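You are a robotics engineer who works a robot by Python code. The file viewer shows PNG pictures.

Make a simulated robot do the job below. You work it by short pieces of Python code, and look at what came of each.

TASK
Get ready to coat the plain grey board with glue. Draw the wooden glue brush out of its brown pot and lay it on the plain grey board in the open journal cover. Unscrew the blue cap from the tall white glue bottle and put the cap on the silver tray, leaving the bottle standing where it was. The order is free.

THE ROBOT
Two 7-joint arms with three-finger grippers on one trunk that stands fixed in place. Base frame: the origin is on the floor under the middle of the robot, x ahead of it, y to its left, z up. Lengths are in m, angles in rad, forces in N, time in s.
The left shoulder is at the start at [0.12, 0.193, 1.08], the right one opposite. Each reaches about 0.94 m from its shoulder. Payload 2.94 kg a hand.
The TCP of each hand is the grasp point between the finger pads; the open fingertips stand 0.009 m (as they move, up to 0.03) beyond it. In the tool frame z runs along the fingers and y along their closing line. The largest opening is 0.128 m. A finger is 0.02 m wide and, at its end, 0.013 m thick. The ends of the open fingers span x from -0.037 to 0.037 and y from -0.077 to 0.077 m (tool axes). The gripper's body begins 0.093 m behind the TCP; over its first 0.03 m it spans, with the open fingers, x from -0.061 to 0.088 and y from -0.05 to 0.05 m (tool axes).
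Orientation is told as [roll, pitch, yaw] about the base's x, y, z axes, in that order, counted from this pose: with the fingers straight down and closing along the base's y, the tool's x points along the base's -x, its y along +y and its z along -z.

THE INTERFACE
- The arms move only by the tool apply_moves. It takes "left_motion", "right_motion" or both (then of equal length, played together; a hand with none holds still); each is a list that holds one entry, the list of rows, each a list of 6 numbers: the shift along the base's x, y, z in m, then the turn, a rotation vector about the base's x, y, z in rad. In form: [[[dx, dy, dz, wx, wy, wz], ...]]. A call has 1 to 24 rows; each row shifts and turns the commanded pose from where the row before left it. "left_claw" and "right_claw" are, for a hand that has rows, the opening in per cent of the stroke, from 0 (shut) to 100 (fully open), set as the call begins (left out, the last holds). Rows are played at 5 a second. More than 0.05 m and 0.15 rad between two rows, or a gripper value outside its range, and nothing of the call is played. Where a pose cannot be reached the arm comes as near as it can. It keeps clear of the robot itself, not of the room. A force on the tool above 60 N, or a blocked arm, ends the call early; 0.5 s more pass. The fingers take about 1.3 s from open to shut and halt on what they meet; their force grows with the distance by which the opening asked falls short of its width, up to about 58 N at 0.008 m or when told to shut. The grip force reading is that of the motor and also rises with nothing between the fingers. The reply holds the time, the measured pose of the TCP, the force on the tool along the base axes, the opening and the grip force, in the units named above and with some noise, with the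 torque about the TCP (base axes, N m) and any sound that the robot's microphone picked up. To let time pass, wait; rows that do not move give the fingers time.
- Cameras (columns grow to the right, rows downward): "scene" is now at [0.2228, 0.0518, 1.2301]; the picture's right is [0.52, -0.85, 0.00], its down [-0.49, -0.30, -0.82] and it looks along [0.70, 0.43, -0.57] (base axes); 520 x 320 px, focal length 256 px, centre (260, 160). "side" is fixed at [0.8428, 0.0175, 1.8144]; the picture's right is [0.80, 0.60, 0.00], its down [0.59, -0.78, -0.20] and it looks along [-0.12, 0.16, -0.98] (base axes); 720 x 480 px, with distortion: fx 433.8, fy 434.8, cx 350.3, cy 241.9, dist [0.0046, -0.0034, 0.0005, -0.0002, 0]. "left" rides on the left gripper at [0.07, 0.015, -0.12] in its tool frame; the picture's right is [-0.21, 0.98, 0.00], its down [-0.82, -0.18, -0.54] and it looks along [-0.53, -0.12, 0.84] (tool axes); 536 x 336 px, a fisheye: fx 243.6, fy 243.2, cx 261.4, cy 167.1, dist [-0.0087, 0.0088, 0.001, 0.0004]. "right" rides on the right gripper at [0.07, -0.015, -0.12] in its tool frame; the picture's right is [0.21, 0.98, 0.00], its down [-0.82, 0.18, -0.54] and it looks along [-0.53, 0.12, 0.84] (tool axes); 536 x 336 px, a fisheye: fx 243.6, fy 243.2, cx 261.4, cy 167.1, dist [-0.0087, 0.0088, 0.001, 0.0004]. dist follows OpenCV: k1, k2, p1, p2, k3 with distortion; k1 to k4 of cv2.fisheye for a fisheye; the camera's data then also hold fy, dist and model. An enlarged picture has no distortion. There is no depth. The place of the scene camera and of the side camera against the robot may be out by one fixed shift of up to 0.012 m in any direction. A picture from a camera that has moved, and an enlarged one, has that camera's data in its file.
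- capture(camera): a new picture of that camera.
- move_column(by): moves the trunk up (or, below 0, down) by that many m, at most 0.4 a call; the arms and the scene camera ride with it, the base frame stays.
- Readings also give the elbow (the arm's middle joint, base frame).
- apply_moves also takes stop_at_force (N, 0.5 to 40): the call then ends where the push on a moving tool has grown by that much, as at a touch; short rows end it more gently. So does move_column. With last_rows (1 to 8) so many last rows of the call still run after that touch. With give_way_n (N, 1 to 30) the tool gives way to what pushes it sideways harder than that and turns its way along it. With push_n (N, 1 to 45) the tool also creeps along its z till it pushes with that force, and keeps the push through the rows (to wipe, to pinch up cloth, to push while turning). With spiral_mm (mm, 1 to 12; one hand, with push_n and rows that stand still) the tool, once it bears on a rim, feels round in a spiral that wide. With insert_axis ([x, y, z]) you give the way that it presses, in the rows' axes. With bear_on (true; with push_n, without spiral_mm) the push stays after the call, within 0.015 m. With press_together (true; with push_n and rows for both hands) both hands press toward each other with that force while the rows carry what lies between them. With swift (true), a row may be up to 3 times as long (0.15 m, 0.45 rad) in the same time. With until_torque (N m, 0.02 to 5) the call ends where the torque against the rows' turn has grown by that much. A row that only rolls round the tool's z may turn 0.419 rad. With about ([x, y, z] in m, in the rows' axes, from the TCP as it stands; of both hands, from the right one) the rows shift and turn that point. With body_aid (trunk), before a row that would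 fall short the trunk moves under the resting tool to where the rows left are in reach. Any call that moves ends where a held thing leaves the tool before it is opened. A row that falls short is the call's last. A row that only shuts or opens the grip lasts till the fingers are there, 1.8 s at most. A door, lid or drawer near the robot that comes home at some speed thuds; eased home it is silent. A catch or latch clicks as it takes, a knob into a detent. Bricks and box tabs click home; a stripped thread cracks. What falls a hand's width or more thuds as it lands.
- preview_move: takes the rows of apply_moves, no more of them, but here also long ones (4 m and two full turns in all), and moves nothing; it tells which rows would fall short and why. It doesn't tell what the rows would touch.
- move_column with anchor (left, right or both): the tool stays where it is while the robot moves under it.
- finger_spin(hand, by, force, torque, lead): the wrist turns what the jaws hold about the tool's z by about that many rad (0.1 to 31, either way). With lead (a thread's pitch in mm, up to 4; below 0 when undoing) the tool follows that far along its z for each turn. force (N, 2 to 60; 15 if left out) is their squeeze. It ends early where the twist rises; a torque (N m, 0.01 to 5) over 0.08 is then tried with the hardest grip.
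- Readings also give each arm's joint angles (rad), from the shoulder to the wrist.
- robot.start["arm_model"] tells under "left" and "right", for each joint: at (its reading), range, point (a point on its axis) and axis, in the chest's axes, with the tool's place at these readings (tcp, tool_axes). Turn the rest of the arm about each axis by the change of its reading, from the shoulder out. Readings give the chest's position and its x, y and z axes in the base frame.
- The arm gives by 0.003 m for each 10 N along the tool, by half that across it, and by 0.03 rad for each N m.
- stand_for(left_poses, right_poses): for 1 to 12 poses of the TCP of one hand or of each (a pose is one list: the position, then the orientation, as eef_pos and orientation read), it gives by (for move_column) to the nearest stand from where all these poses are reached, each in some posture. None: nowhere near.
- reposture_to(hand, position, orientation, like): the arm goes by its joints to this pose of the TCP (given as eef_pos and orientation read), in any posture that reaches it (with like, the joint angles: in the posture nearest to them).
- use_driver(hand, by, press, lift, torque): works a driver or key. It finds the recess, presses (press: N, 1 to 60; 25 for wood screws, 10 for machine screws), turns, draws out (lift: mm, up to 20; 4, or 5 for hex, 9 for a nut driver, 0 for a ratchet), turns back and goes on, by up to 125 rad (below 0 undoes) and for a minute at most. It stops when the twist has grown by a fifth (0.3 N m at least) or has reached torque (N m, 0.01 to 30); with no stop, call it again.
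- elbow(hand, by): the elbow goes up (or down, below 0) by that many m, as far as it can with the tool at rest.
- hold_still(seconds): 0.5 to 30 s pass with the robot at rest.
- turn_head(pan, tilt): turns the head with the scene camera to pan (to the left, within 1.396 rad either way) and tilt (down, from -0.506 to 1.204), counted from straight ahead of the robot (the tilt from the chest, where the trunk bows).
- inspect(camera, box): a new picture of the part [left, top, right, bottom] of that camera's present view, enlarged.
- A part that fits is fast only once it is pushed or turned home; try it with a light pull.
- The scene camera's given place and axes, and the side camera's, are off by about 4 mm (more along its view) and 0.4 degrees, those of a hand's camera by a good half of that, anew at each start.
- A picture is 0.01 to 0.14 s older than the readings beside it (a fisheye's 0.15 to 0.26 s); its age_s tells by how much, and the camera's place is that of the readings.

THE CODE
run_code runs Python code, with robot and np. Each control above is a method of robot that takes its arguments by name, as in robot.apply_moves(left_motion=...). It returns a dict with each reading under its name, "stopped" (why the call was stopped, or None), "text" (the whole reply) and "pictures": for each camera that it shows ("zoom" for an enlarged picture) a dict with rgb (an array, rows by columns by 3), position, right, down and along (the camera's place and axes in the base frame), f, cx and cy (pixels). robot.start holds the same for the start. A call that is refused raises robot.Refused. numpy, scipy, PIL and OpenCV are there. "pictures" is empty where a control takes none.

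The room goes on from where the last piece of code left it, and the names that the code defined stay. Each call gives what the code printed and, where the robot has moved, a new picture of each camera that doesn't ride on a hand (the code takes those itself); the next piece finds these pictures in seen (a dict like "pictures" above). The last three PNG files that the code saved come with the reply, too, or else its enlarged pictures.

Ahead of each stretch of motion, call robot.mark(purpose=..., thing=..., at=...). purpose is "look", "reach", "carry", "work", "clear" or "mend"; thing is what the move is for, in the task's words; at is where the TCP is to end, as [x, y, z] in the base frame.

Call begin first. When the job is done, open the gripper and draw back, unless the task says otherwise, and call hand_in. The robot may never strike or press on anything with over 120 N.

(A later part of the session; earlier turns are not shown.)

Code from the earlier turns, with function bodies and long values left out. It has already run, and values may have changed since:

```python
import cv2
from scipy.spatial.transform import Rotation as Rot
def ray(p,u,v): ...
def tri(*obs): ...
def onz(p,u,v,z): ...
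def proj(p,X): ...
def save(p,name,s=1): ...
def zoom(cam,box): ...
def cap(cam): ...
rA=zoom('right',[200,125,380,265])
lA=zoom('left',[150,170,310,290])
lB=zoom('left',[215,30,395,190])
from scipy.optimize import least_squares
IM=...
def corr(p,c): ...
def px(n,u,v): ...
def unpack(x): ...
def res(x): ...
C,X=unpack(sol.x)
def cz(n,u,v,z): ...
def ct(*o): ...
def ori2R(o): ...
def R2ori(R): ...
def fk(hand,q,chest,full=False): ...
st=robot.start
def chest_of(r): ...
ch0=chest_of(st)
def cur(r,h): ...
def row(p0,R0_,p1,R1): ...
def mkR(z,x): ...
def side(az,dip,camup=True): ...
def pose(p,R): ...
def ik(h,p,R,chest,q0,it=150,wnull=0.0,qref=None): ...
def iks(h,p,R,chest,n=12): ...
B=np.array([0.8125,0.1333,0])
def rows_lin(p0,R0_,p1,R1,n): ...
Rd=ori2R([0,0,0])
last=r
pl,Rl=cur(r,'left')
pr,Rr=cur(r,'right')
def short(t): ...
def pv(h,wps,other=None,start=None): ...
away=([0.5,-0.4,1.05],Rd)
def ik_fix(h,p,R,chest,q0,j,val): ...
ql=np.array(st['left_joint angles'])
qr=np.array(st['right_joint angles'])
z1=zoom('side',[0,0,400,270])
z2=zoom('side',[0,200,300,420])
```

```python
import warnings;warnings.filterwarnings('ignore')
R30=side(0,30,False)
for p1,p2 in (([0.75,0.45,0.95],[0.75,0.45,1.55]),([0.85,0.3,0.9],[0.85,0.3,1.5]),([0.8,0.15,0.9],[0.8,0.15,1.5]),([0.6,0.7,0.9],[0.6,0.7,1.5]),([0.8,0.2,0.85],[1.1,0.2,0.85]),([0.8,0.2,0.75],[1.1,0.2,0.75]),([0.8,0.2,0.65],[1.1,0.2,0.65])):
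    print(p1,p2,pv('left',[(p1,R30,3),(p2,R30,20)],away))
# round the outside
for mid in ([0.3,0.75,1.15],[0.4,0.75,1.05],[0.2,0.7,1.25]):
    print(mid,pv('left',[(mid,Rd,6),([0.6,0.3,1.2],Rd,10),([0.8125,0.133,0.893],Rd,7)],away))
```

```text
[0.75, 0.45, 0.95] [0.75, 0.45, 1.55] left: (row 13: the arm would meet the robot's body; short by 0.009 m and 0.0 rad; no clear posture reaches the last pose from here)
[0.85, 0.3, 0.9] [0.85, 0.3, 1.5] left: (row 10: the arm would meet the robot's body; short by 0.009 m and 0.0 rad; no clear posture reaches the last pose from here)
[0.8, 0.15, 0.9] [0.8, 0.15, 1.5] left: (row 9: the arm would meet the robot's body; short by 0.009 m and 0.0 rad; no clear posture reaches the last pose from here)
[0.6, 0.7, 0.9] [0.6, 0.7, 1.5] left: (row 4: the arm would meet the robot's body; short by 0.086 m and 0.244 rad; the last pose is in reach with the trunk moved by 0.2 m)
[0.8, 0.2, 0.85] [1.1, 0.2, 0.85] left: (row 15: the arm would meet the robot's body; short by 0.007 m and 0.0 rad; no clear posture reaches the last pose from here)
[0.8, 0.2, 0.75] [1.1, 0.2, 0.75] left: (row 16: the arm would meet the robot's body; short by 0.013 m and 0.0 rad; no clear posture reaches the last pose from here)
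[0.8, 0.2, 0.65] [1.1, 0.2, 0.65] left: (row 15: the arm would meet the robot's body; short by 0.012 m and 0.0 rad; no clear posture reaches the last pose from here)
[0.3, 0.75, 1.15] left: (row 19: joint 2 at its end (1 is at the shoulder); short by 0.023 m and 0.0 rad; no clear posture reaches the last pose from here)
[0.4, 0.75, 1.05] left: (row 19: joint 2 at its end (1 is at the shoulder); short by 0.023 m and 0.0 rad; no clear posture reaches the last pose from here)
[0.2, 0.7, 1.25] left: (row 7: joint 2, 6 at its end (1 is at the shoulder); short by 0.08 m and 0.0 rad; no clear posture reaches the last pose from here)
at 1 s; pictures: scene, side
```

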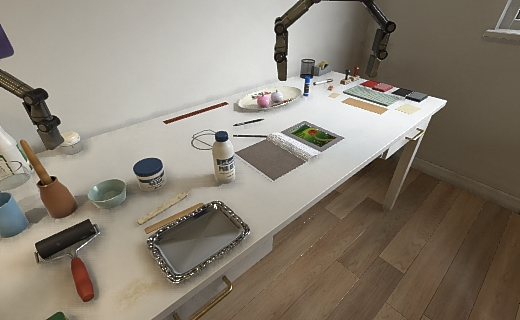

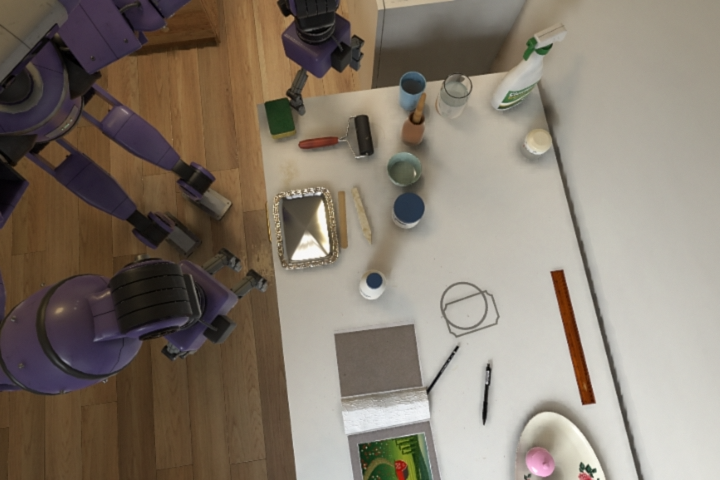

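```python
def totool(X,r,h):
    p,R=cur(r,h);return (R.T@(np.array(X)-p)).round(4)
for u,v in((802,484),(742,596),(1003,88),(921,247)):
    print('R',totool(onz(rA,u/2,v/2,pr[2]-0.009),st,'right'))
for u,v in((787,418),(783,600),(776,857),(774,985)):
    print('L',totool(onz(lB,u/2,v/2,pl[2]-0.009),st,'left'))
for u,v in((148,74),(221,214)):
    print('L thumb',totool(onz(lA,u/2,v/2,pl[2]-0.009),st,'left'))
z1=zoom('scene',[260,0,410,92]);save(z1,'z1.png',2)
z2=zoom('right',[30,100,180,250]);save(z2,'z2.png',1.5)
z3=zoom('right',[320,110,480,280]);save(z3,'z3.png',1.5)
print(pv('right',[([0.5,-0.3,0.6],Rd,10),([0.6485,-0.0813,1.1152],Rd,10)]))
```

```text
R [-0.0163  0.0637  0.0091]
R [-0.0361  0.0635  0.0091]
R [0.0378 0.0632 0.0091]
R [0.0185 0.0633 0.0091]
L [0.0338 0.0646 0.0091]
L [0.014  0.0647 0.009 ]
L [-0.0208  0.0647  0.009 ]
L [-0.0419  0.065   0.0089]
L thumb [ 0.0062 -0.0665  0.009 ]
L thumb [-0.0133 -0.0667  0.009 ]
every row is in reach
at 1 s; pictures: scene, side, z1.png, z2.png, z3.png
```

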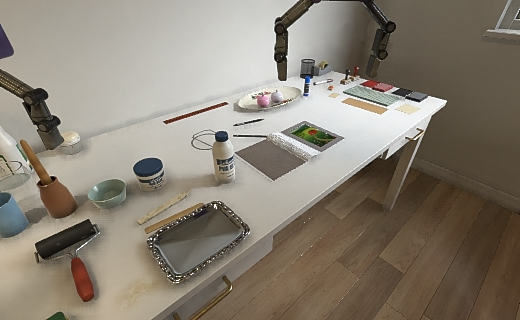

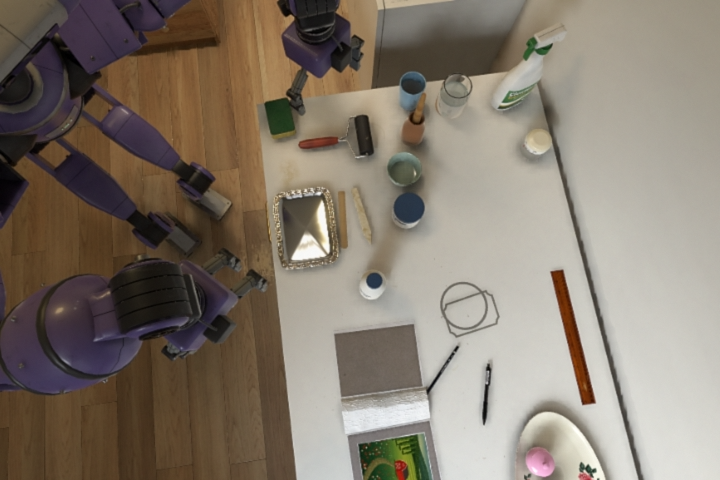

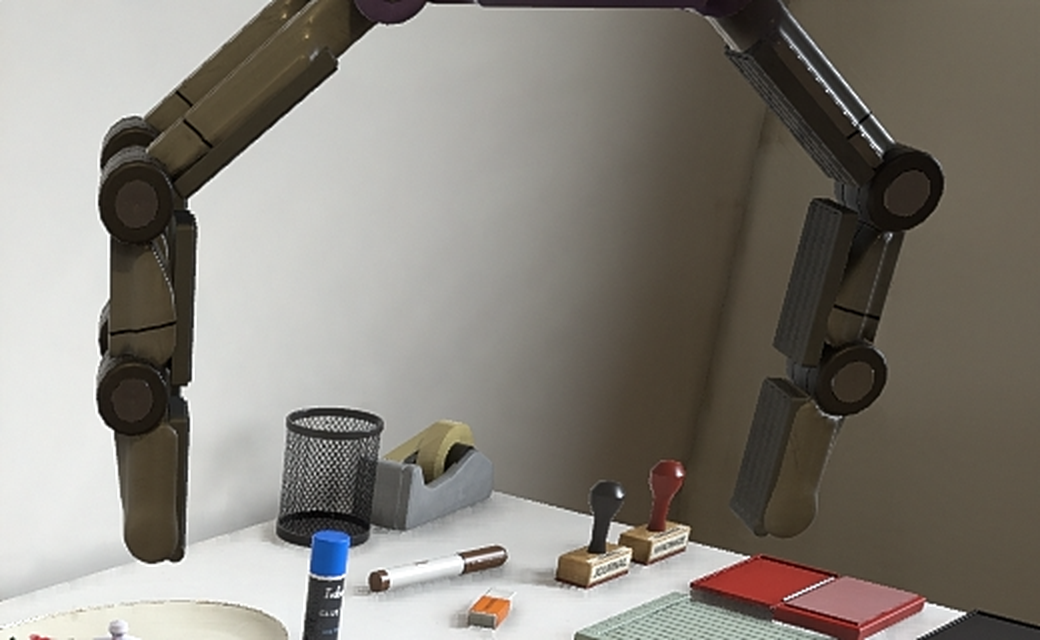

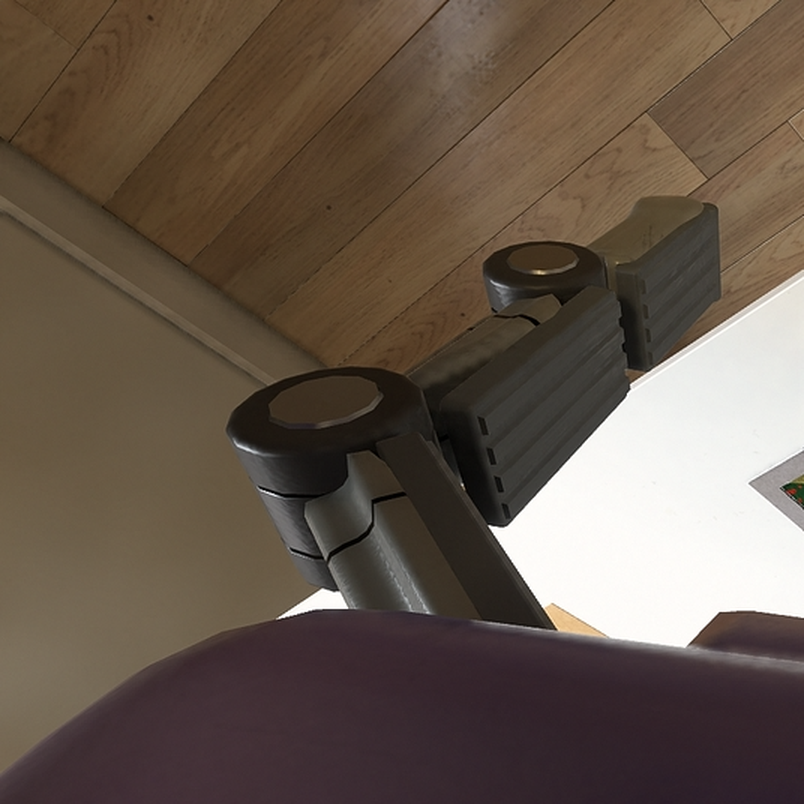

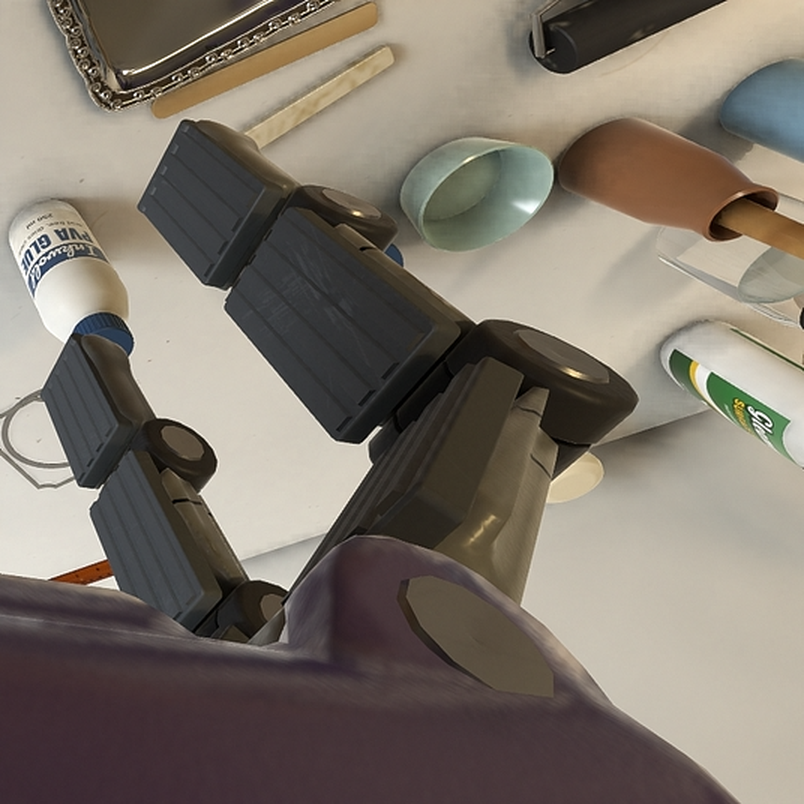

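```python
def cc(n): return corr(IM[n][0],C[IM[n][2]])
def unwrap(p,xy,z0,z1,w=0.04,res=0.0002):
    d=np.array([xy[0],xy[1]])-p['position'][:2];d/=np.linalg.norm(d);n=np.array([d[1],-d[0],0])
    ss=np.arange(-w,w,res);zs=np.arange(z1,z0,-res)
    G=np.array([xy[0],xy[1],0])+ss[None,:,None]*n+zs[:,None,None]*np.array([0,0,1.])
    uv=proj(p,G.reshape(-1,3)).reshape(len(zs),len(ss),2).astype(np.float32)
    im=cv2.remap(p['rgb'],uv[...,0],uv[...,1],cv2.INTER_CUBIC)
    for z in np.arange(np.ceil(z0*100)/100,z1,0.01):
        y=int(round((z1-z)/res));cv2.putText(im,'%.2f'%z,(0,y+4),0,0.4,(255,0,0))
        for s in np.arange(-0.03,0.031,0.01): cv2.circle(im,(int(round((s+w)/res)),y),1,(255,0,0),-1)
    return im
save(np.hstack([unwrap(cc(n),(0.661,0.5175),0.80,0.97) for n in('sF','dE','rC')]),'u1.png')
save(np.hstack([unwrap(cc(n),(0.8125,0.1333),0.735,0.92) for n in('sD','lA','rA')]),'u2.png')
def hand(az,dip,roll): return side(az,dip,False)@Rot.from_rotvec([0,0,np.radians(roll)]).as_matrix()
G=np.array([0.661,0.5175,0.92])
away=([0.6,-0.27,1.14],Rd)
for sg in (1,-1):
  for be in (55,60,65,70):
    al=90-be;Rp=hand(30,al,0);Rq=hand(7,be,180*sg);pg=G-0.015*Rp[:,2];pq=np.array([0.862,0,0.778])-0.015*Rq[:,2]
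    w=[(pg-0.08*Rp[:,2],Rp,2),(pg,Rp,1),(pg+[0,0,0.125],Rp,1),([0.68,0.3,1.02],hand(15,32,70*sg),3),([0.72,0.1,0.94],hand(5,38,140*sg),3),([0.77,0.0,0.87],hand(7,50,180*sg),3),(pq+[-0.01,0,0.03],Rq,4),(pq,Rq,3)]
    print(sg,be,pv('left',w,away))
```

```text
1 55 left: (row 13: the arm would meet the robot's body; short by 0.022 m and 0.122 rad; the last pose is in reach with the trunk moved by 0.05 m)
right: (row 1: the arm would meet the robot's body; short by 0.043 m and 0.0 rad; another posture of the arm reaches the last pose)
1 60 left: (row 13: the arm would meet the robot's body; short by 0.022 m and 0.122 rad; no clear posture reaches the last pose from here; it does with the tool turned by [0.035, -0.262, 0.0] rad about the base axes)
right: (row 1: the arm would meet the robot's body; short by 0.043 m and 0.0 rad; another posture of the arm reaches the last pose)
1 65 left: (row 13: the arm would meet the robot's body; short by 0.033 m and 0.175 rad; no clear posture reaches the last pose from here; it does with the tool turned by [0.035, -0.262, 0.0] rad about the base axes)
right: (row 1: the arm would meet the robot's body; short by 0.043 m and 0.0 rad; another posture of the arm reaches the last pose)
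1 70 left: (row 13: the arm would meet the robot's body; short by 0.022 m and 0.122 rad; no clear posture reaches the last pose from here; it does with the tool turned by [0.07, -0.524, 0.0] rad about the base axes)
right: (row 1: the arm would meet the robot's body; short by 0.043 m and 0.0 rad; another posture of the arm reaches the last pose)
-1 55 left: (row 14: the arm would meet the robot's body; short by 0.032 m and 0.175 rad; the last pose is in reach with the trunk moved by 0.05 m)
right: (row 1: the arm would meet the robot's body; short by 0.043 m and 0.0 rad; another posture of the arm reaches the last pose)
-1 60 left: (row 14: the arm would meet the robot's body; short by 0.032 m and 0.175 rad; no clear posture reaches the last pose from here; it does with the tool turned by [0.035, -0.262, 0.0] rad about the base axes)
right: (row 1: the arm would meet the robot's body; short by 0.043 m and 0.0 rad; another posture of the arm reaches the last pose)
-1 65 left: (row 14: the arm would meet the robot's body; short by 0.031 m and 0.175 rad; no clear posture reaches the last pose from here; it does with the tool turned by [0.035, -0.262, 0.0] rad about the base axes)
right: (row 1: the arm would meet the robot's body; short by 0.043 m and 0.0 rad; another posture of the arm reaches the last pose)
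-1 70 left: (row 14: the arm would meet the robot's body; short by 0.031 m and 0.175 rad; no clear posture reaches the last pose from here; it does with the tool turned by [0.07, -0.524, 0.0] rad about the base axes)
right: (row 1: the arm would meet the robot's body; short by 0.043 m and 0.0 rad; another posture of the arm reaches the last pose)
at 1 s; pictures: scene, side, u1.png, u2.png
```

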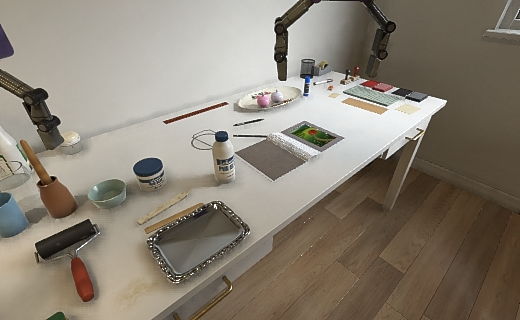

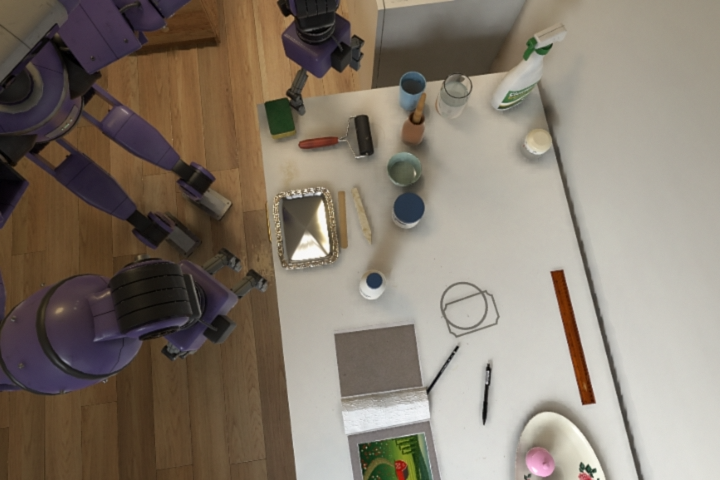

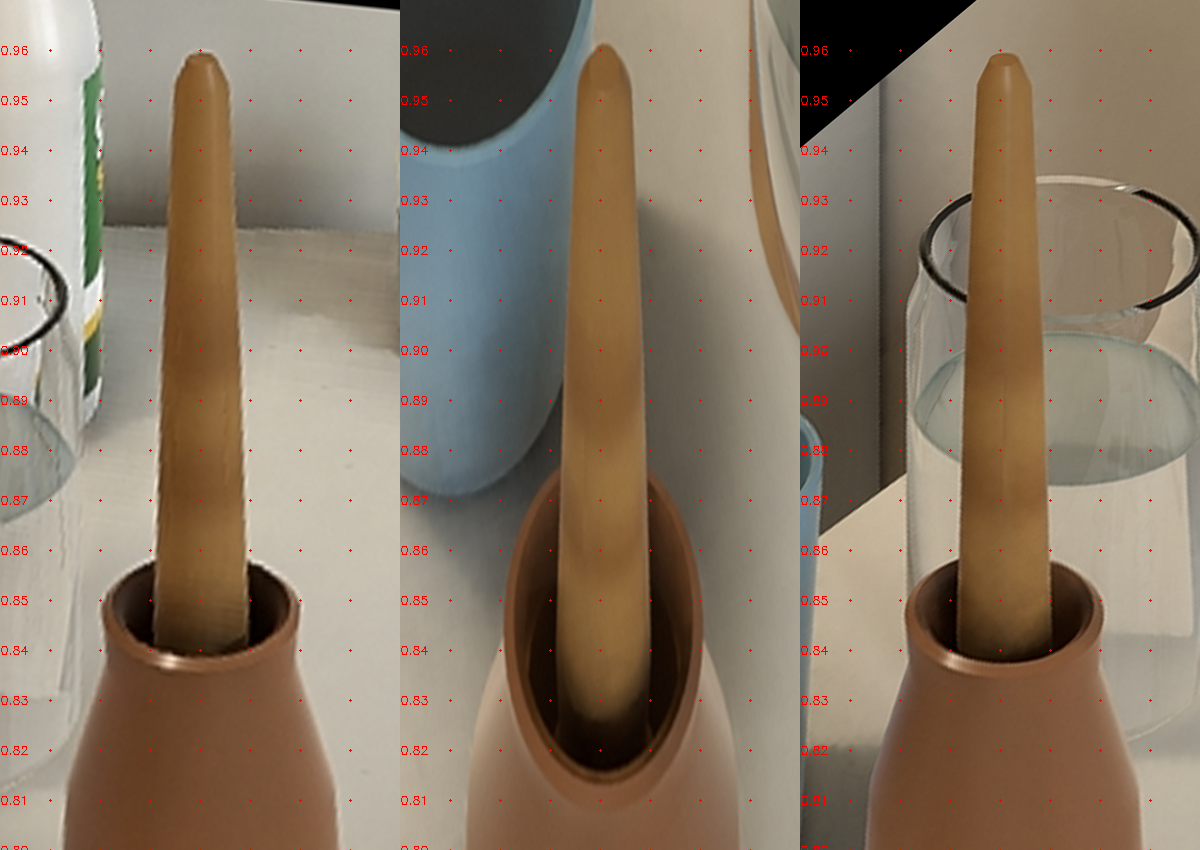

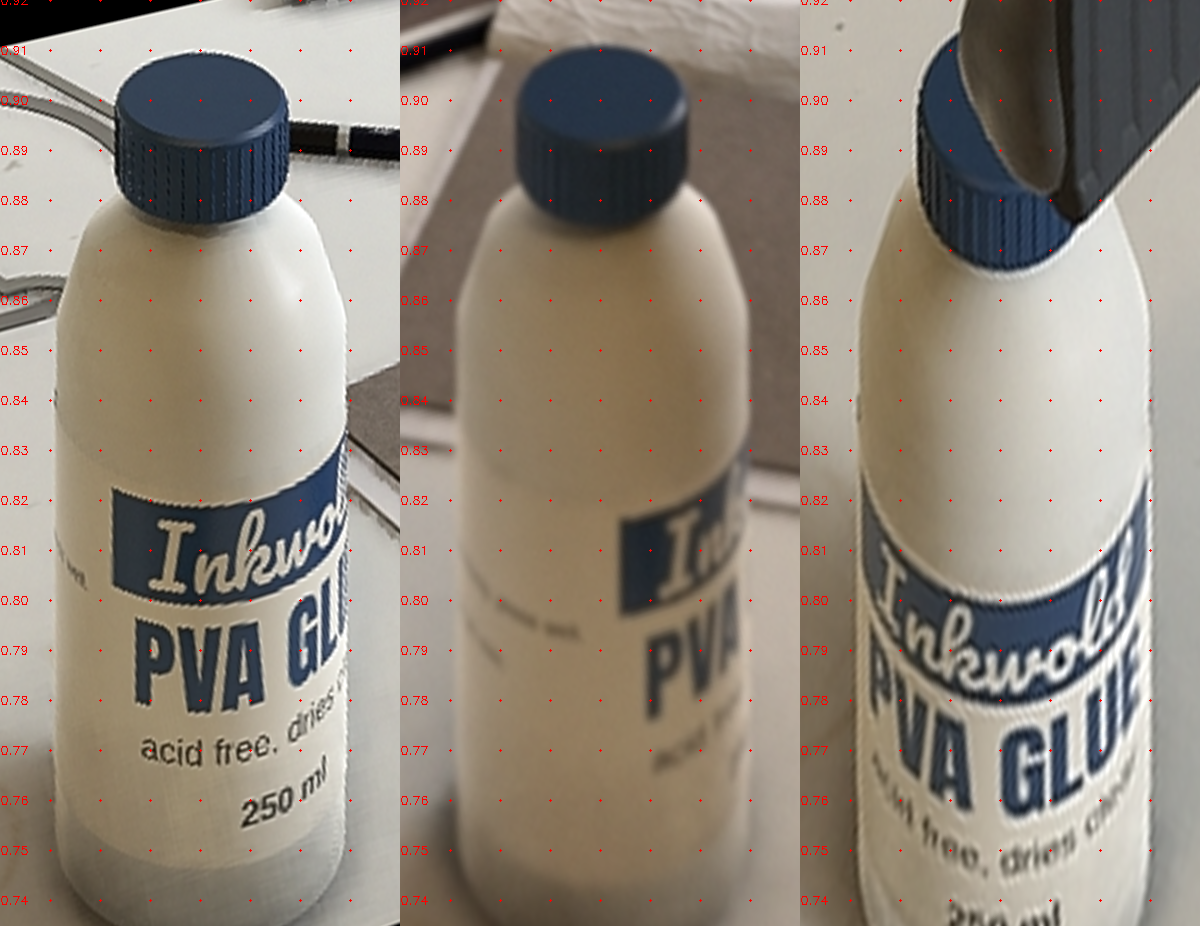

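```python
Laway=([0.25,0.6,0.95],Rd)
for az in (55,65):
 for r0,sg in ((0,1),(0,-1),(180,-1),(-180,1),(180,1),(-180,-1)):
  for be in (70,):
    al=90-be;Rp=hand(az,al,r0);Rq=hand(7,be,r0+180*sg);pg=G-0.015*Rp[:,2];pq=np.array([0.862,0,0.772])-0.015*Rq[:,2]
    w=[([0.595,0.155,0.95],hand(az*.6,70,r0/2),2),(pg-0.08*Rp[:,2],Rp,2),(pg,Rp,2),(pg+[0,0,0.125],Rp,2),([0.76,0.3,1.07],hand(35,35,r0+60*sg),3),([0.82,0.1,1.02],hand(20,50,r0+120*sg),3),([0.83,0.0,0.87],hand(7,be-5,r0+180*sg),3),(pq,Rq,3)]
    print(az,r0,sg,be,pv('right',w,Laway))
```

```text
55 0 1 70 left: (row 1: the arm would meet the robot's body; short by 0.119 m and 0.0 rad; another posture of the arm reaches the last pose)
55 0 -1 70 left: (row 1: the arm would meet the robot's body; short by 0.119 m and 0.0 rad; another posture of the arm reaches the last pose)
right: (row 12: the arm would meet the robot's body; short by 0.074 m and 0.297 rad; another posture of the arm reaches the last pose)
55 180 -1 70 left: (row 1: the arm would meet the robot's body; short by 0.119 m and 0.0 rad; another posture of the arm reaches the last pose)
right: (row 9: the arm would meet the robot's body; short by 0.032 m and 0.0 rad; another posture of the arm reaches the last pose)
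55 -180 1 70 left: (row 1: the arm would meet the robot's body; short by 0.119 m and 0.0 rad; another posture of the arm reaches the last pose)
right: (row 3: joint 7 at its end (1 is at the shoulder); short by 0.129 m and 0.942 rad; another posture of the arm reaches the last pose)
55 180 1 70 left: (row 1: the arm would meet the robot's body; short by 0.119 m and 0.0 rad; another posture of the arm reaches the last pose)
right: (row 9: the arm would meet the robot's body; short by 0.032 m and 0.0 rad; another posture of the arm reaches the last pose)
55 -180 -1 70 left: (row 1: the arm would meet the robot's body; short by 0.119 m and 0.0 rad; another posture of the arm reaches the last pose)
right: (row 3: joint 7 at its end (1 is at the shoulder); short by 0.129 m and 0.942 rad; another posture of the arm reaches the last pose)
65 0 1 70 left: (row 1: the arm would meet the robot's body; short by 0.119 m and 0.0 rad; another posture of the arm reaches the last pose)
65 0 -1 70 left: (row 1: the arm would meet the robot's body; short by 0.119 m and 0.0 rad; another posture of the arm reaches the last pose)
right: (row 11: the arm would meet the robot's body; short by 0.035 m and 0.14 rad; another posture of the arm reaches the last pose)
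65 180 -1 70 left: (row 1: the arm would meet the robot's body; short by 0.119 m and 0.0 rad; another posture of the arm reaches the last pose)
65 -180 1 70 left: (row 1: the arm would meet the robot's body; short by 0.119 m and 0.0 rad; another posture of the arm reaches the last pose)
right: (row 3: joint 7 at its end (1 is at the shoulder); short by 0.138 m and 1.065 rad; another posture of the arm reaches the last pose)
65 180 1 70 left: (row 1: the arm would meet the robot's body; short by 0.119 m and 0.0 rad; another posture of the arm reaches the last pose)
right: (row 17: joint 5, 7 at its end (1 is at the shoulder); short by 0.021 m and 0.14 rad; another posture of the arm reaches the last pose)
65 -180 -1 70 left: (row 1: the arm would meet the robot's body; short by 0.119 m and 0.0 rad; another posture of the arm reaches the last pose)
right: (row 3: joint 7 at its end (1 is at the shoulder); short by 0.138 m and 1.065 rad; another posture of the arm reaches the last pose)
at 1 s; pictures: scene, side
```

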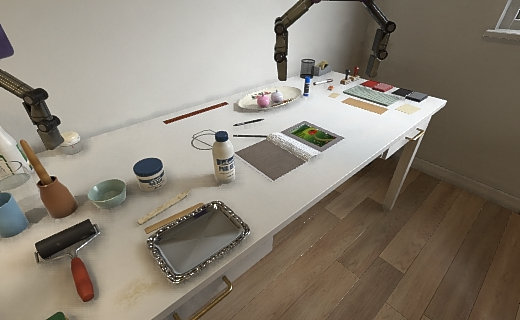

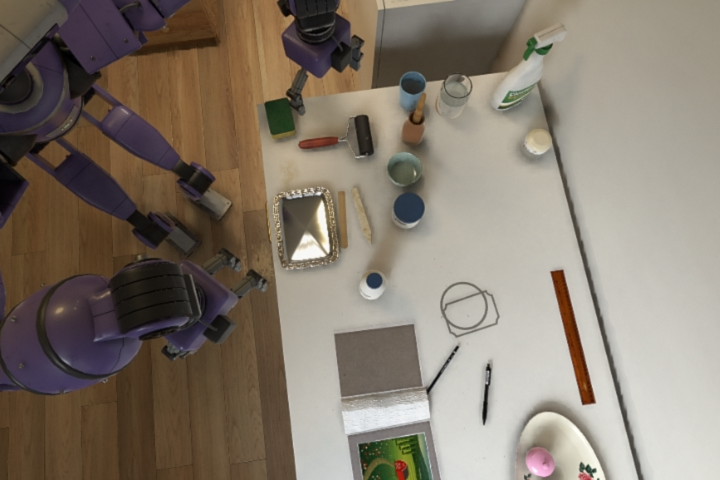

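```python
from scipy.interpolate import CubicSpline, PchipInterpolator
from scipy.spatial.transform import RotationSpline, Slerp
def RV(v): return Rot.from_rotvec(v).as_matrix()
def dense(wps,N=400,vs=0.045,vr=0.14):
    ps=np.array([w[0] for w in wps],float);Rs=Rot.from_matrix(np.array([w[1] for w in wps]))
    d=[max(np.linalg.norm(ps[i+1]-ps[i])/vs,(Rs[i+1]*Rs[i].inv()).magnitude()/vr,1e-3) for i in range(len(ps)-1)]
    t=np.r_[0,np.cumsum(d)];tt=np.linspace(0,t[-1],N)
    Pp=PchipInterpolator(t,ps)(tt);RR=(RotationSpline(t,Rs) if len(ps)>2 else Slerp(t,Rs))(np.clip(tt,0,t[-1]))
    ds=np.maximum(np.linalg.norm(np.diff(Pp,axis=0),axis=1)/vs,(RR[1:]*RR[:-1].inv()).magnitude()/vr)
    return Pp,RR,np.r_[0,np.cumsum(ds)]+np.arange(N)*1e-9
def prof(n,e0=True,e1=True):
    w=np.ones(n)
    if n>=5:
        if e0:w[:2]=[.35,.7]
        if e1:w[-2:]=[.6,.25]
    return np.r_[0,np.cumsum(w)]/w.sum()
def path(wps,n=None,vs=0.045,vr=0.14,e0=True,e1=True):
    Pp,RR,s=dense(wps,vs=vs,vr=vr)
    if n is None:
        n=1
        while np.diff(prof(n,e0,e1)).max()*s[-1]>1: n+=1
    u=np.clip(prof(n,e0,e1)*s[-1],s[0],s[-1])
    Pn=np.stack([np.interp(u,s,Pp[:,i]) for i in range(3)],1);Rn=Slerp(s,RR)(u)
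    return [[float(v) for v in np.r_[Pn[i+1]-Pn[i],(Rn[i+1]*Rn[i].inv()).as_rotvec()]] for i in range(n)]
cmd={h:cur(last,h) for h in('left','right')}
def adv(pR,rows):
    p,R=pR
    for r_ in rows: p=p+np.array(r_[:3]);R=RV(r_[3:])@R
    return p,R
def show(r,hs=('left','right')):
    print('t',r['time_s'],'stopped',r['stopped'],'chest',r['chest position'])
    for h in hs: print(h,*[r[h+k] for k in('_eef_pos','_orientation','_contact_force','_wrist_torque','_gripper_width','_grip_force')],'\n   q',r[h+'_joint angles'],'elbow',r[h+'_elbow'])
    ex={k:v for k,v in r.items() if k not in st}
    if ex: print(ex)
def play(left=None,right=None,**kw):
    global last
    n=max(len(left or []),len(right or []));a={}
    for h,rw in(('left',left),('right',right)):
        if rw is not None: a[h+'_motion']=[rw+[[0.]*6]*(n-len(rw))]
    r=robot.apply_moves(**a,**kw);last=r
    for h,rw in(('left',left),('right',right)):
        if rw is not None: cmd[h]=adv(cmd[h],rw) if not r['stopped'] else cur(r,h)
    show(r);return r
def mark(pu,th,at): robot.mark(purpose=pu,thing=th,at=[float(v) for v in at])
ZT=0.752
B0=np.array([0.8126,0.1327,ZT]);td=np.array([-0.906,-0.424,0])
Rtip=RV(np.cross([0,0,1],td)*np.radians(10));B1=B0+0.02*td+[0,0,0.018];u=Rtip[:,2]
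Rc=Rtip@ori2R([0,0,-1.2]);pc=B1+u*(0.1484+0.012)
print(pc,np.linalg.norm(pc+0.238*u-[0.122,-0.19,1.09]))
print(ik('right',pc,Rc,ch0,qr))
Z=[[0.]*6]
for az in (-30,-40):
 for roll in (0,180,-180):
    Rb=hand(az,20,roll);pb=B0+[0,0,0.064]-0.012*Rb[:,2]
    Rb1=Rtip@Rb;pb1=B1+Rtip@(pb-B0)
    mid=(np.array([0.6,0.29,0.95]),hand(az/2,55,roll/2))
    L=Z*2+path([cmd['left'],mid,(pb-0.09*Rb[:,2],Rb)],6)+path([(pb-0.09*Rb[:,2],Rb),(pb,Rb)],2)+path([(pb,Rb),(pb1,Rb1)],2)+Z*7
    Rr_=path([cmd['right'],(pc+0.08*u,Rc)],2)+Z*10+path([(pc+0.08*u,Rc),(pc,Rc)],3)+[[0,0,0,*(u*0.5)]]*4
    print(az,roll,short(robot.preview_move(left_motion=[L],right_motion=[Rr_])['text']))
print('tray rim',ct(('sE',836,209),('dD',510,652)),ct(('sE',468,280),('dD',470,372)))
```

```text
[0.7692 0.1124 0.928 ] 0.6769435453017456
(array([ 2.2483,  0.4153, -1.2325,  0.7516, -1.6617,  1.5289, -1.1161]), np.float64(2.176694239456319e-05))
-30 0 right: (row 19: joint 7 at its end (1 is at the shoulder); short by 0.001 m and 0.087 rad; another posture of the arm reaches the last pose)
-30 180 right: (row 19: joint 7 at its end (1 is at the shoulder); short by 0.0 m and 0.087 rad; another posture of the arm reaches the last pose)
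-30 -180 right: (row 19: joint 7 at its end (1 is at the shoulder); short by 0.001 m and 0.087 rad; another posture of the arm reaches the last pose)
-40 0 right: (row 19: joint 7 at its end (1 is at the shoulder); short by 0.001 m and 0.087 rad; another posture of the arm reaches the last pose)
-40 180 left: (row 10: the arm would meet the robot's body; short by 0.011 m and 0.0 rad; another posture of the arm reaches the last pose)
right: (row 19: joint 7 at its end (1 is at the shoulder); short by 0.0 m and 0.087 rad; another posture of the arm reaches the last pose)
-40 -180 right: (row 19: joint 7 at its end (1 is at the shoulder); short by 0.0 m and 0.087 rad; another posture of the arm reaches the last pose)
tray rim (array([0.7077, 0.136 , 0.7623]), [0.0023, 0.0023]) (array([0.5734, 0.267 , 0.7642]), [0.0007, 0.0007])
at 1 s; pictures: scene, side
```

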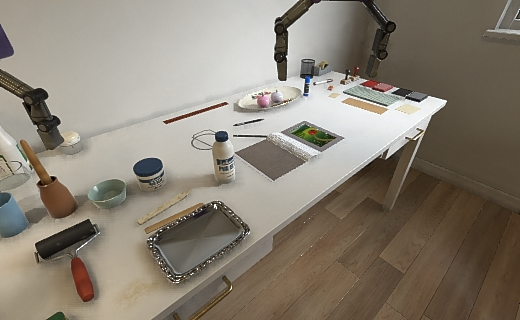

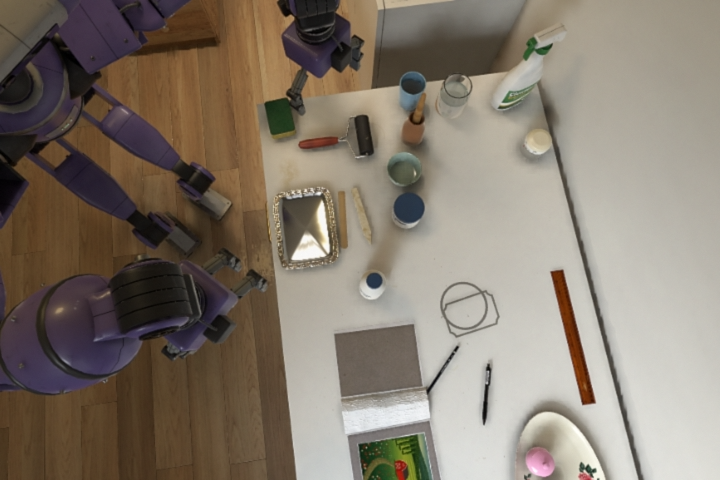

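```python
Rc=Rtip@ori2R([0,0,-1.6])
Rb=hand(-35,22,0);pb=B0+[0,0,0.068]-0.012*Rb[:,2];pre=pb-0.10*Rb[:,2]
L=path([cmd['left'],(np.array([0.615,0.275,0.94]),hand(-20,50,0)),(pre,Rb)]);n=len(L)
Rr_=path([cmd['right'],(pc+0.08*u,Rc)]);n=max(n,len(Rr_))
L=path([cmd['left'],(np.array([0.615,0.275,0.94]),hand(-20,50,0)),(pre,Rb)],n);Rr_=path([cmd['right'],(pc+0.08*u,Rc)],n)
t=robot.preview_move(left_motion=[L],right_motion=[Rr_])['text'];print(n,t)
if t.startswith('every'):
    mark('reach','tall white glue bottle',pb)
    r=play(L,Rr_,left_claw=75,right_claw=42)
    L1=cap('left');R1=cap('right');save(L1,'l.png',2);save(R1,'r.png',2)
```

```text
14 every row is in reach
t 4.5 stopped None chest [0.0743, 0.0004, 1.088]
left [0.7291, 0.1918, 0.8621] [-0.001, -1.19, -0.612] [0.1, -0.6, -0.6] [-0.05, 0.01, 0.01] 0.0962 0.1 
   q [1.059, 1.358, -0.588, 1.859, 1.011, -0.305, 0.319] elbow [0.2725, 0.5133, 0.9886]
right [0.7572, 0.1067, 1.0066] [0.157, 0.082, -1.593] [-0.7, 1.0, -0.1] [-0.01, 0.0, 0.0] 0.053 0.0 
   q [2.388, 0.464, -1.318, 0.764, -1.511, 1.59, -0.71] elbow [0.4769, -0.1359, 1.1761]
{"left joints allow a turn about the tool's z of": [3.142, -4.189], "right joints allow a turn about the tool's z of": [0.524, -2.269]}
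at 5 s; pictures: scene, side, l.png, r.png
```

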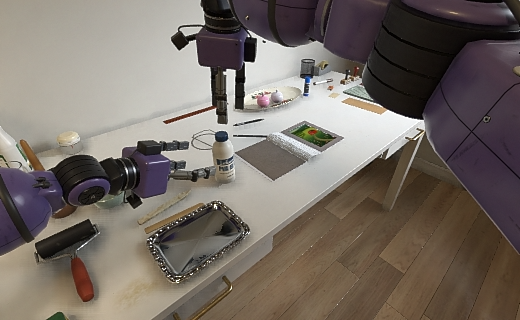

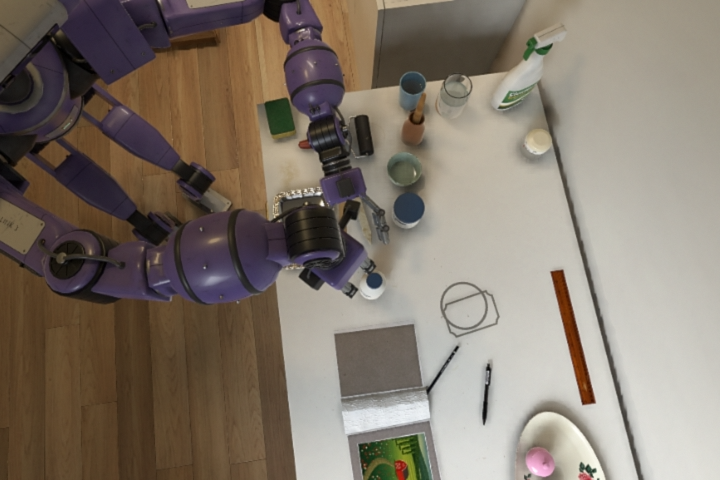

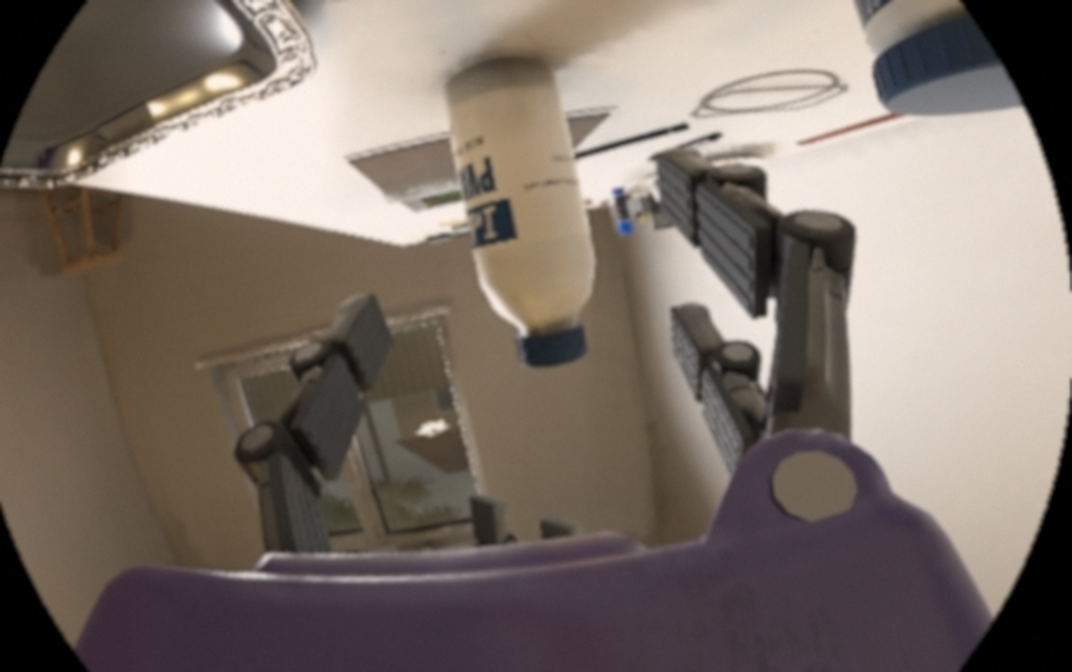

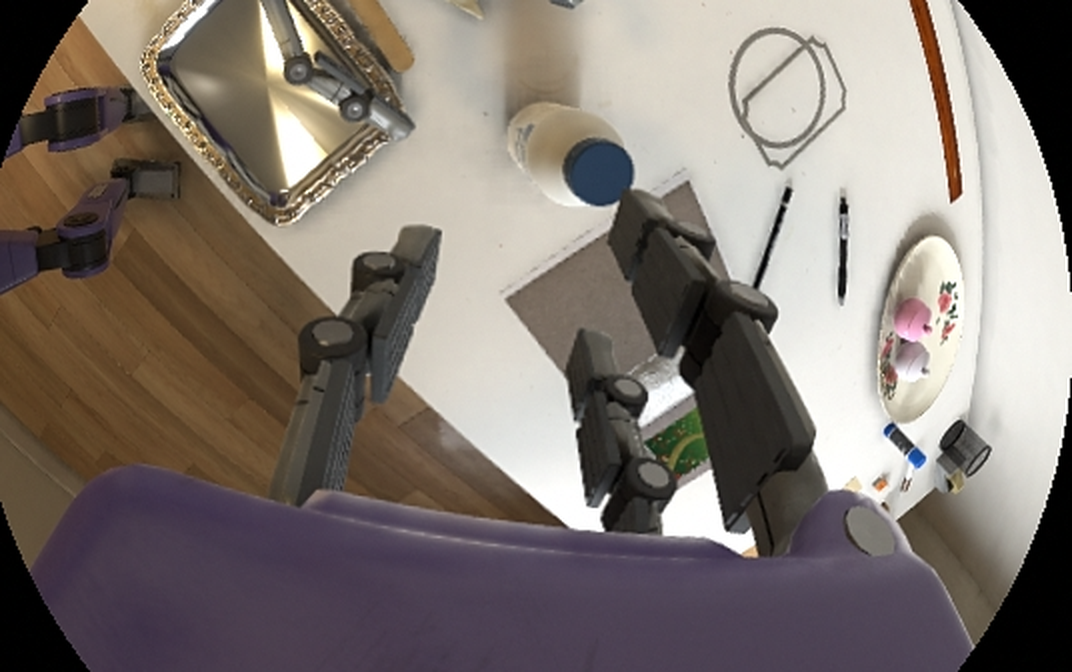

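```python
r1=last
f1=zoom('right',[190,80,350,220]);save(f1,'f1.png',2)
f2=zoom('scene',[165,50,295,130]);save(f2,'f2.png',2)
f3=zoom('scene',[120,120,250,200]);save(f3,'f3.png',2)
```

```text
at 5 s; pictures: f1.png, f2.png, f3.png
```

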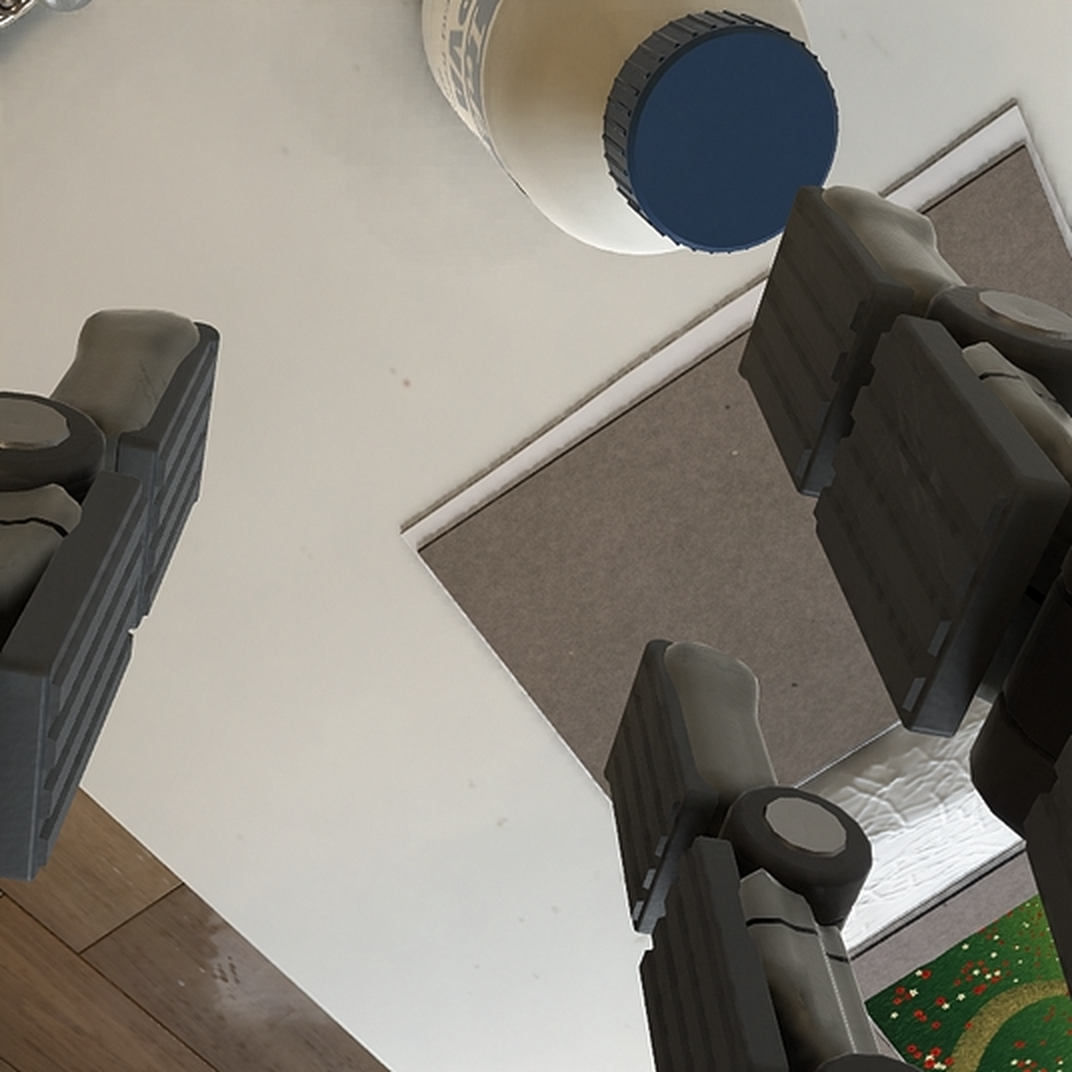

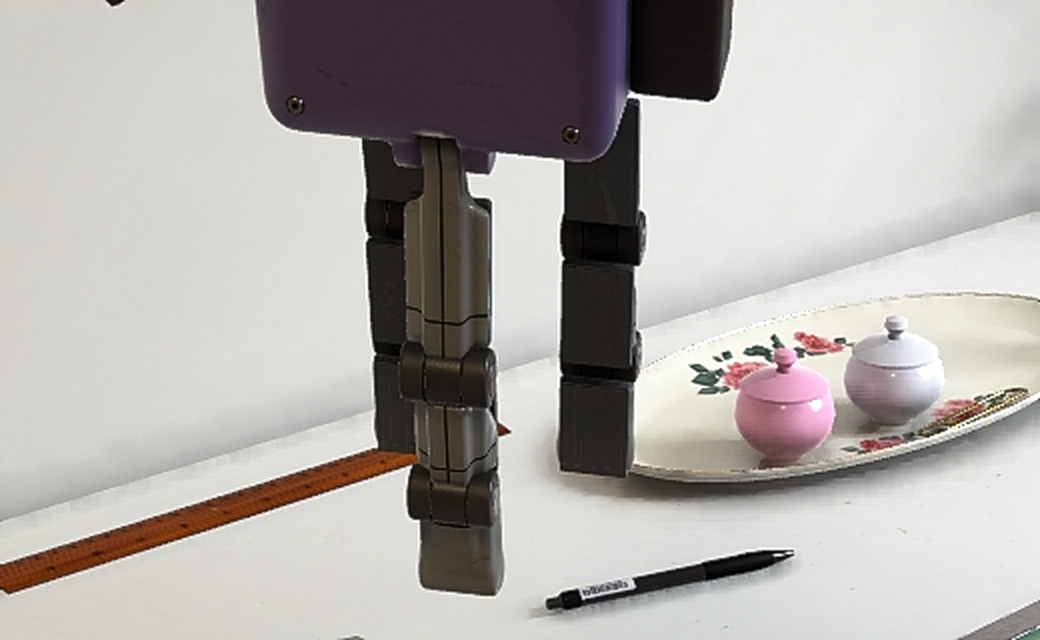

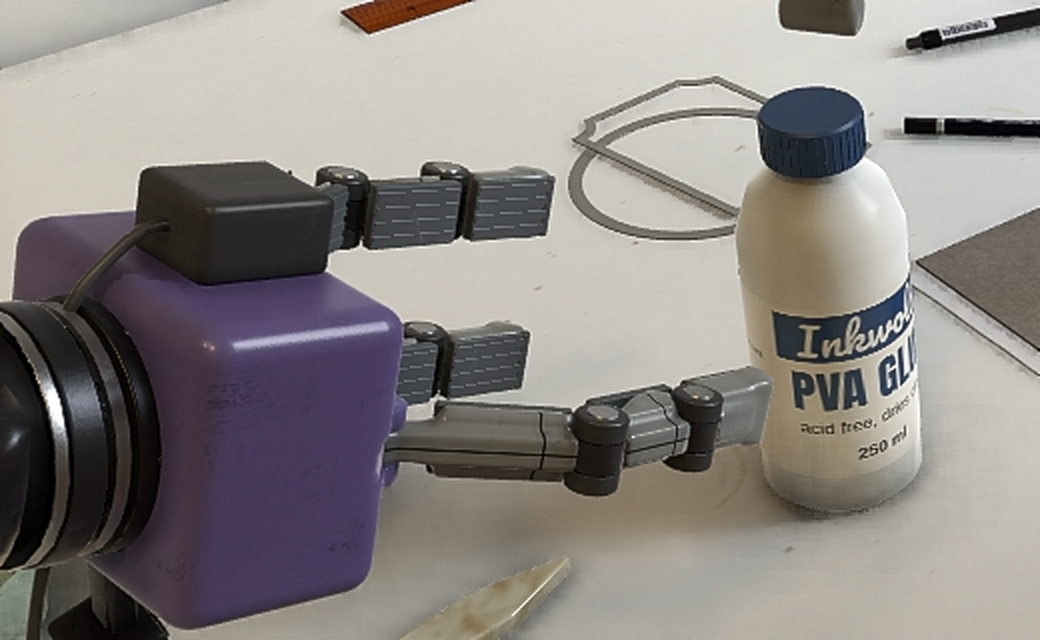

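```python
def onplane(p,u_,v_,P0,n):
    o,d=ray(p,u_,v_);return o+d*((P0-o)@n)/(d@n)
p_,R_=cur(r1,'right')
for zt in (0.024,0.028,0.030):
  print(zt,[totool(onplane(f1,(a+.5)/2-.5,(b+.5)/2-.5,p_+zt*R_[:,2],R_[:,2]),r1,'right') for a,b in((799,190),(739,371),(648,643),(605,774),(219,332),(199,492))])
pts=np.array([onz(f1,a/2,b/2,0.8995) for a,b in((628,150),(745,25),(838,125),(722,250),(660,70),(812,52),(655,222))])
def circ(pts):
    A=np.c_[2*pts[:,:2],np.ones(len(pts))];s=np.linalg.lstsq(A,(pts[:,:2]**2).sum(1),rcond=None)[0];return s[:2],np.sqrt(s[2]+s[:2]@s[:2])
print(circ(pts))
f4=zoom('left',[215,20,315,195]);save(unwrap(f4,(0.8126,0.1327),0.74,0.92),'u1.png')
print(r1['text'])
```

```text
0.024 [array([0.0377, 0.0235, 0.024 ]), array([0.019 , 0.0235, 0.024 ]), array([-0.0145,  0.0234,  0.024 ]), array([-0.0336,  0.0235,  0.024 ]), array([ 0.0119, -0.0287,  0.024 ]), array([-0.0064, -0.0286,  0.024 ])]
0.028 [array([0.0368, 0.0246, 0.028 ]), array([0.0176, 0.0246, 0.028 ]), array([-0.0169,  0.0245,  0.028 ]), array([-0.0365,  0.0246,  0.028 ]), array([ 0.0103, -0.0291,  0.028 ]), array([-0.0085, -0.029 ,  0.028 ])]
0.03 [array([0.0364, 0.0251, 0.03  ]), array([0.0169, 0.0251, 0.03  ]), array([-0.0181,  0.025 ,  0.03  ]), array([-0.038 ,  0.0251,  0.03  ]), array([ 0.0094, -0.0293,  0.03  ]), array([-0.0096, -0.0292,  0.03  ])]
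(array([0.8117, 0.136 ]), np.float64(0.016657594936244084))
time_s: 4.5
left_eef_pos: [0.7291, 0.1918, 0.8621]
left_orientation: [-0.001, -1.19, -0.612]
left_contact_force: [0.1, -0.6, -0.6]
left_wrist_torque: [-0.05, 0.01, 0.01]
left_gripper_width: 0.0962
left_grip_force: 0.1
left_joint angles: [1.059, 1.358, -0.588, 1.859, 1.011, -0.305, 0.319]
left_elbow: [0.2725, 0.5133, 0.9886]
right_eef_pos: [0.7572, 0.1067, 1.0066]
right_orientation: [0.157, 0.082, -1.593]
right_contact_force: [-0.7, 1.0, -0.1]
right_wrist_torque: [-0.01, 0.0, 0.0]
right_gripper_width: 0.053
right_grip_force: 0.0
right_joint angles: [2.388, 0.464, -1.318, 0.764, -1.511, 1.59, -0.71]
right_elbow: [0.4769, -0.1359, 1.1761]
left joints allow a turn about the tool's z of: [3.142, -4.189]
right joints allow a turn about the tool's z of: [0.524, -2.269]
trunk travel left (down, up): [-0.29, 0.257]
chest position: [0.0743, 0.0004, 1.088]
chest axes: [[0.8187, 0.0, -0.5742], [0.0, 1.0, 0.0], [0.5742, 0.0, 0.8187]]
head pan, tilt: [0.051, 0.607]
at 5 s; pictures: u1.png
```

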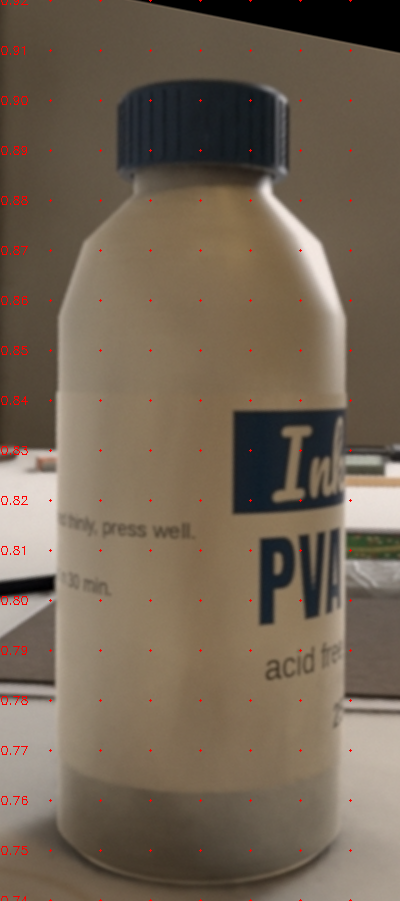

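```python
f5=zoom('scene',[160,15,260,77]);save(f5,'f5.png',2)
def Rz(a): return RV([0,0,a])
OFF=np.array([0.0135,0,0.0165])   # cap-top centre in the right tool frame
captop=B1+u*0.1484
def cappose(yaw,lift=0.,top=None,Rt=None):
    top=captop if top is None else top;Rt=Rtip if Rt is None else Rt
    R=Rt@ori2R([0,0,yaw]);return top+Rt[:,2]*lift-R@OFF,R
def seq(poses): return [[float(v) for v in row(a[0],a[1],b[0],b[1])] for a,b in zip(poses[:-1],poses[1:])]
for y0 in (-2.2,-3.0,-4.0,-5.0):
    ps=[cmd['right']]+[cappose(-1.6+(y0+1.6)*s,0.08*(1-s)+0.02*s) for s in np.linspace(0,1,7)[1:]]+[cappose(y0)]+[cappose(y) for y in np.linspace(y0,0.55,15)[1:]]
    print(y0,short(robot.preview_move(right_motion=[seq(ps)])['text']))
ps=[cmd['right'],cappose(-1.6,0.02)]+[cappose(y,0.02) for y in np.arange(-1.8,-5.3,-0.2)]
print(short(robot.preview_move(right_motion=[seq(ps)])['text']))
```

```text
-2.2 every row is in reach
-3.0 every row is in reach
-4.0 every row is in reach
-5.0 every row is in reach
every row is in reach
at 5 s; pictures: scene, side, f5.png
```

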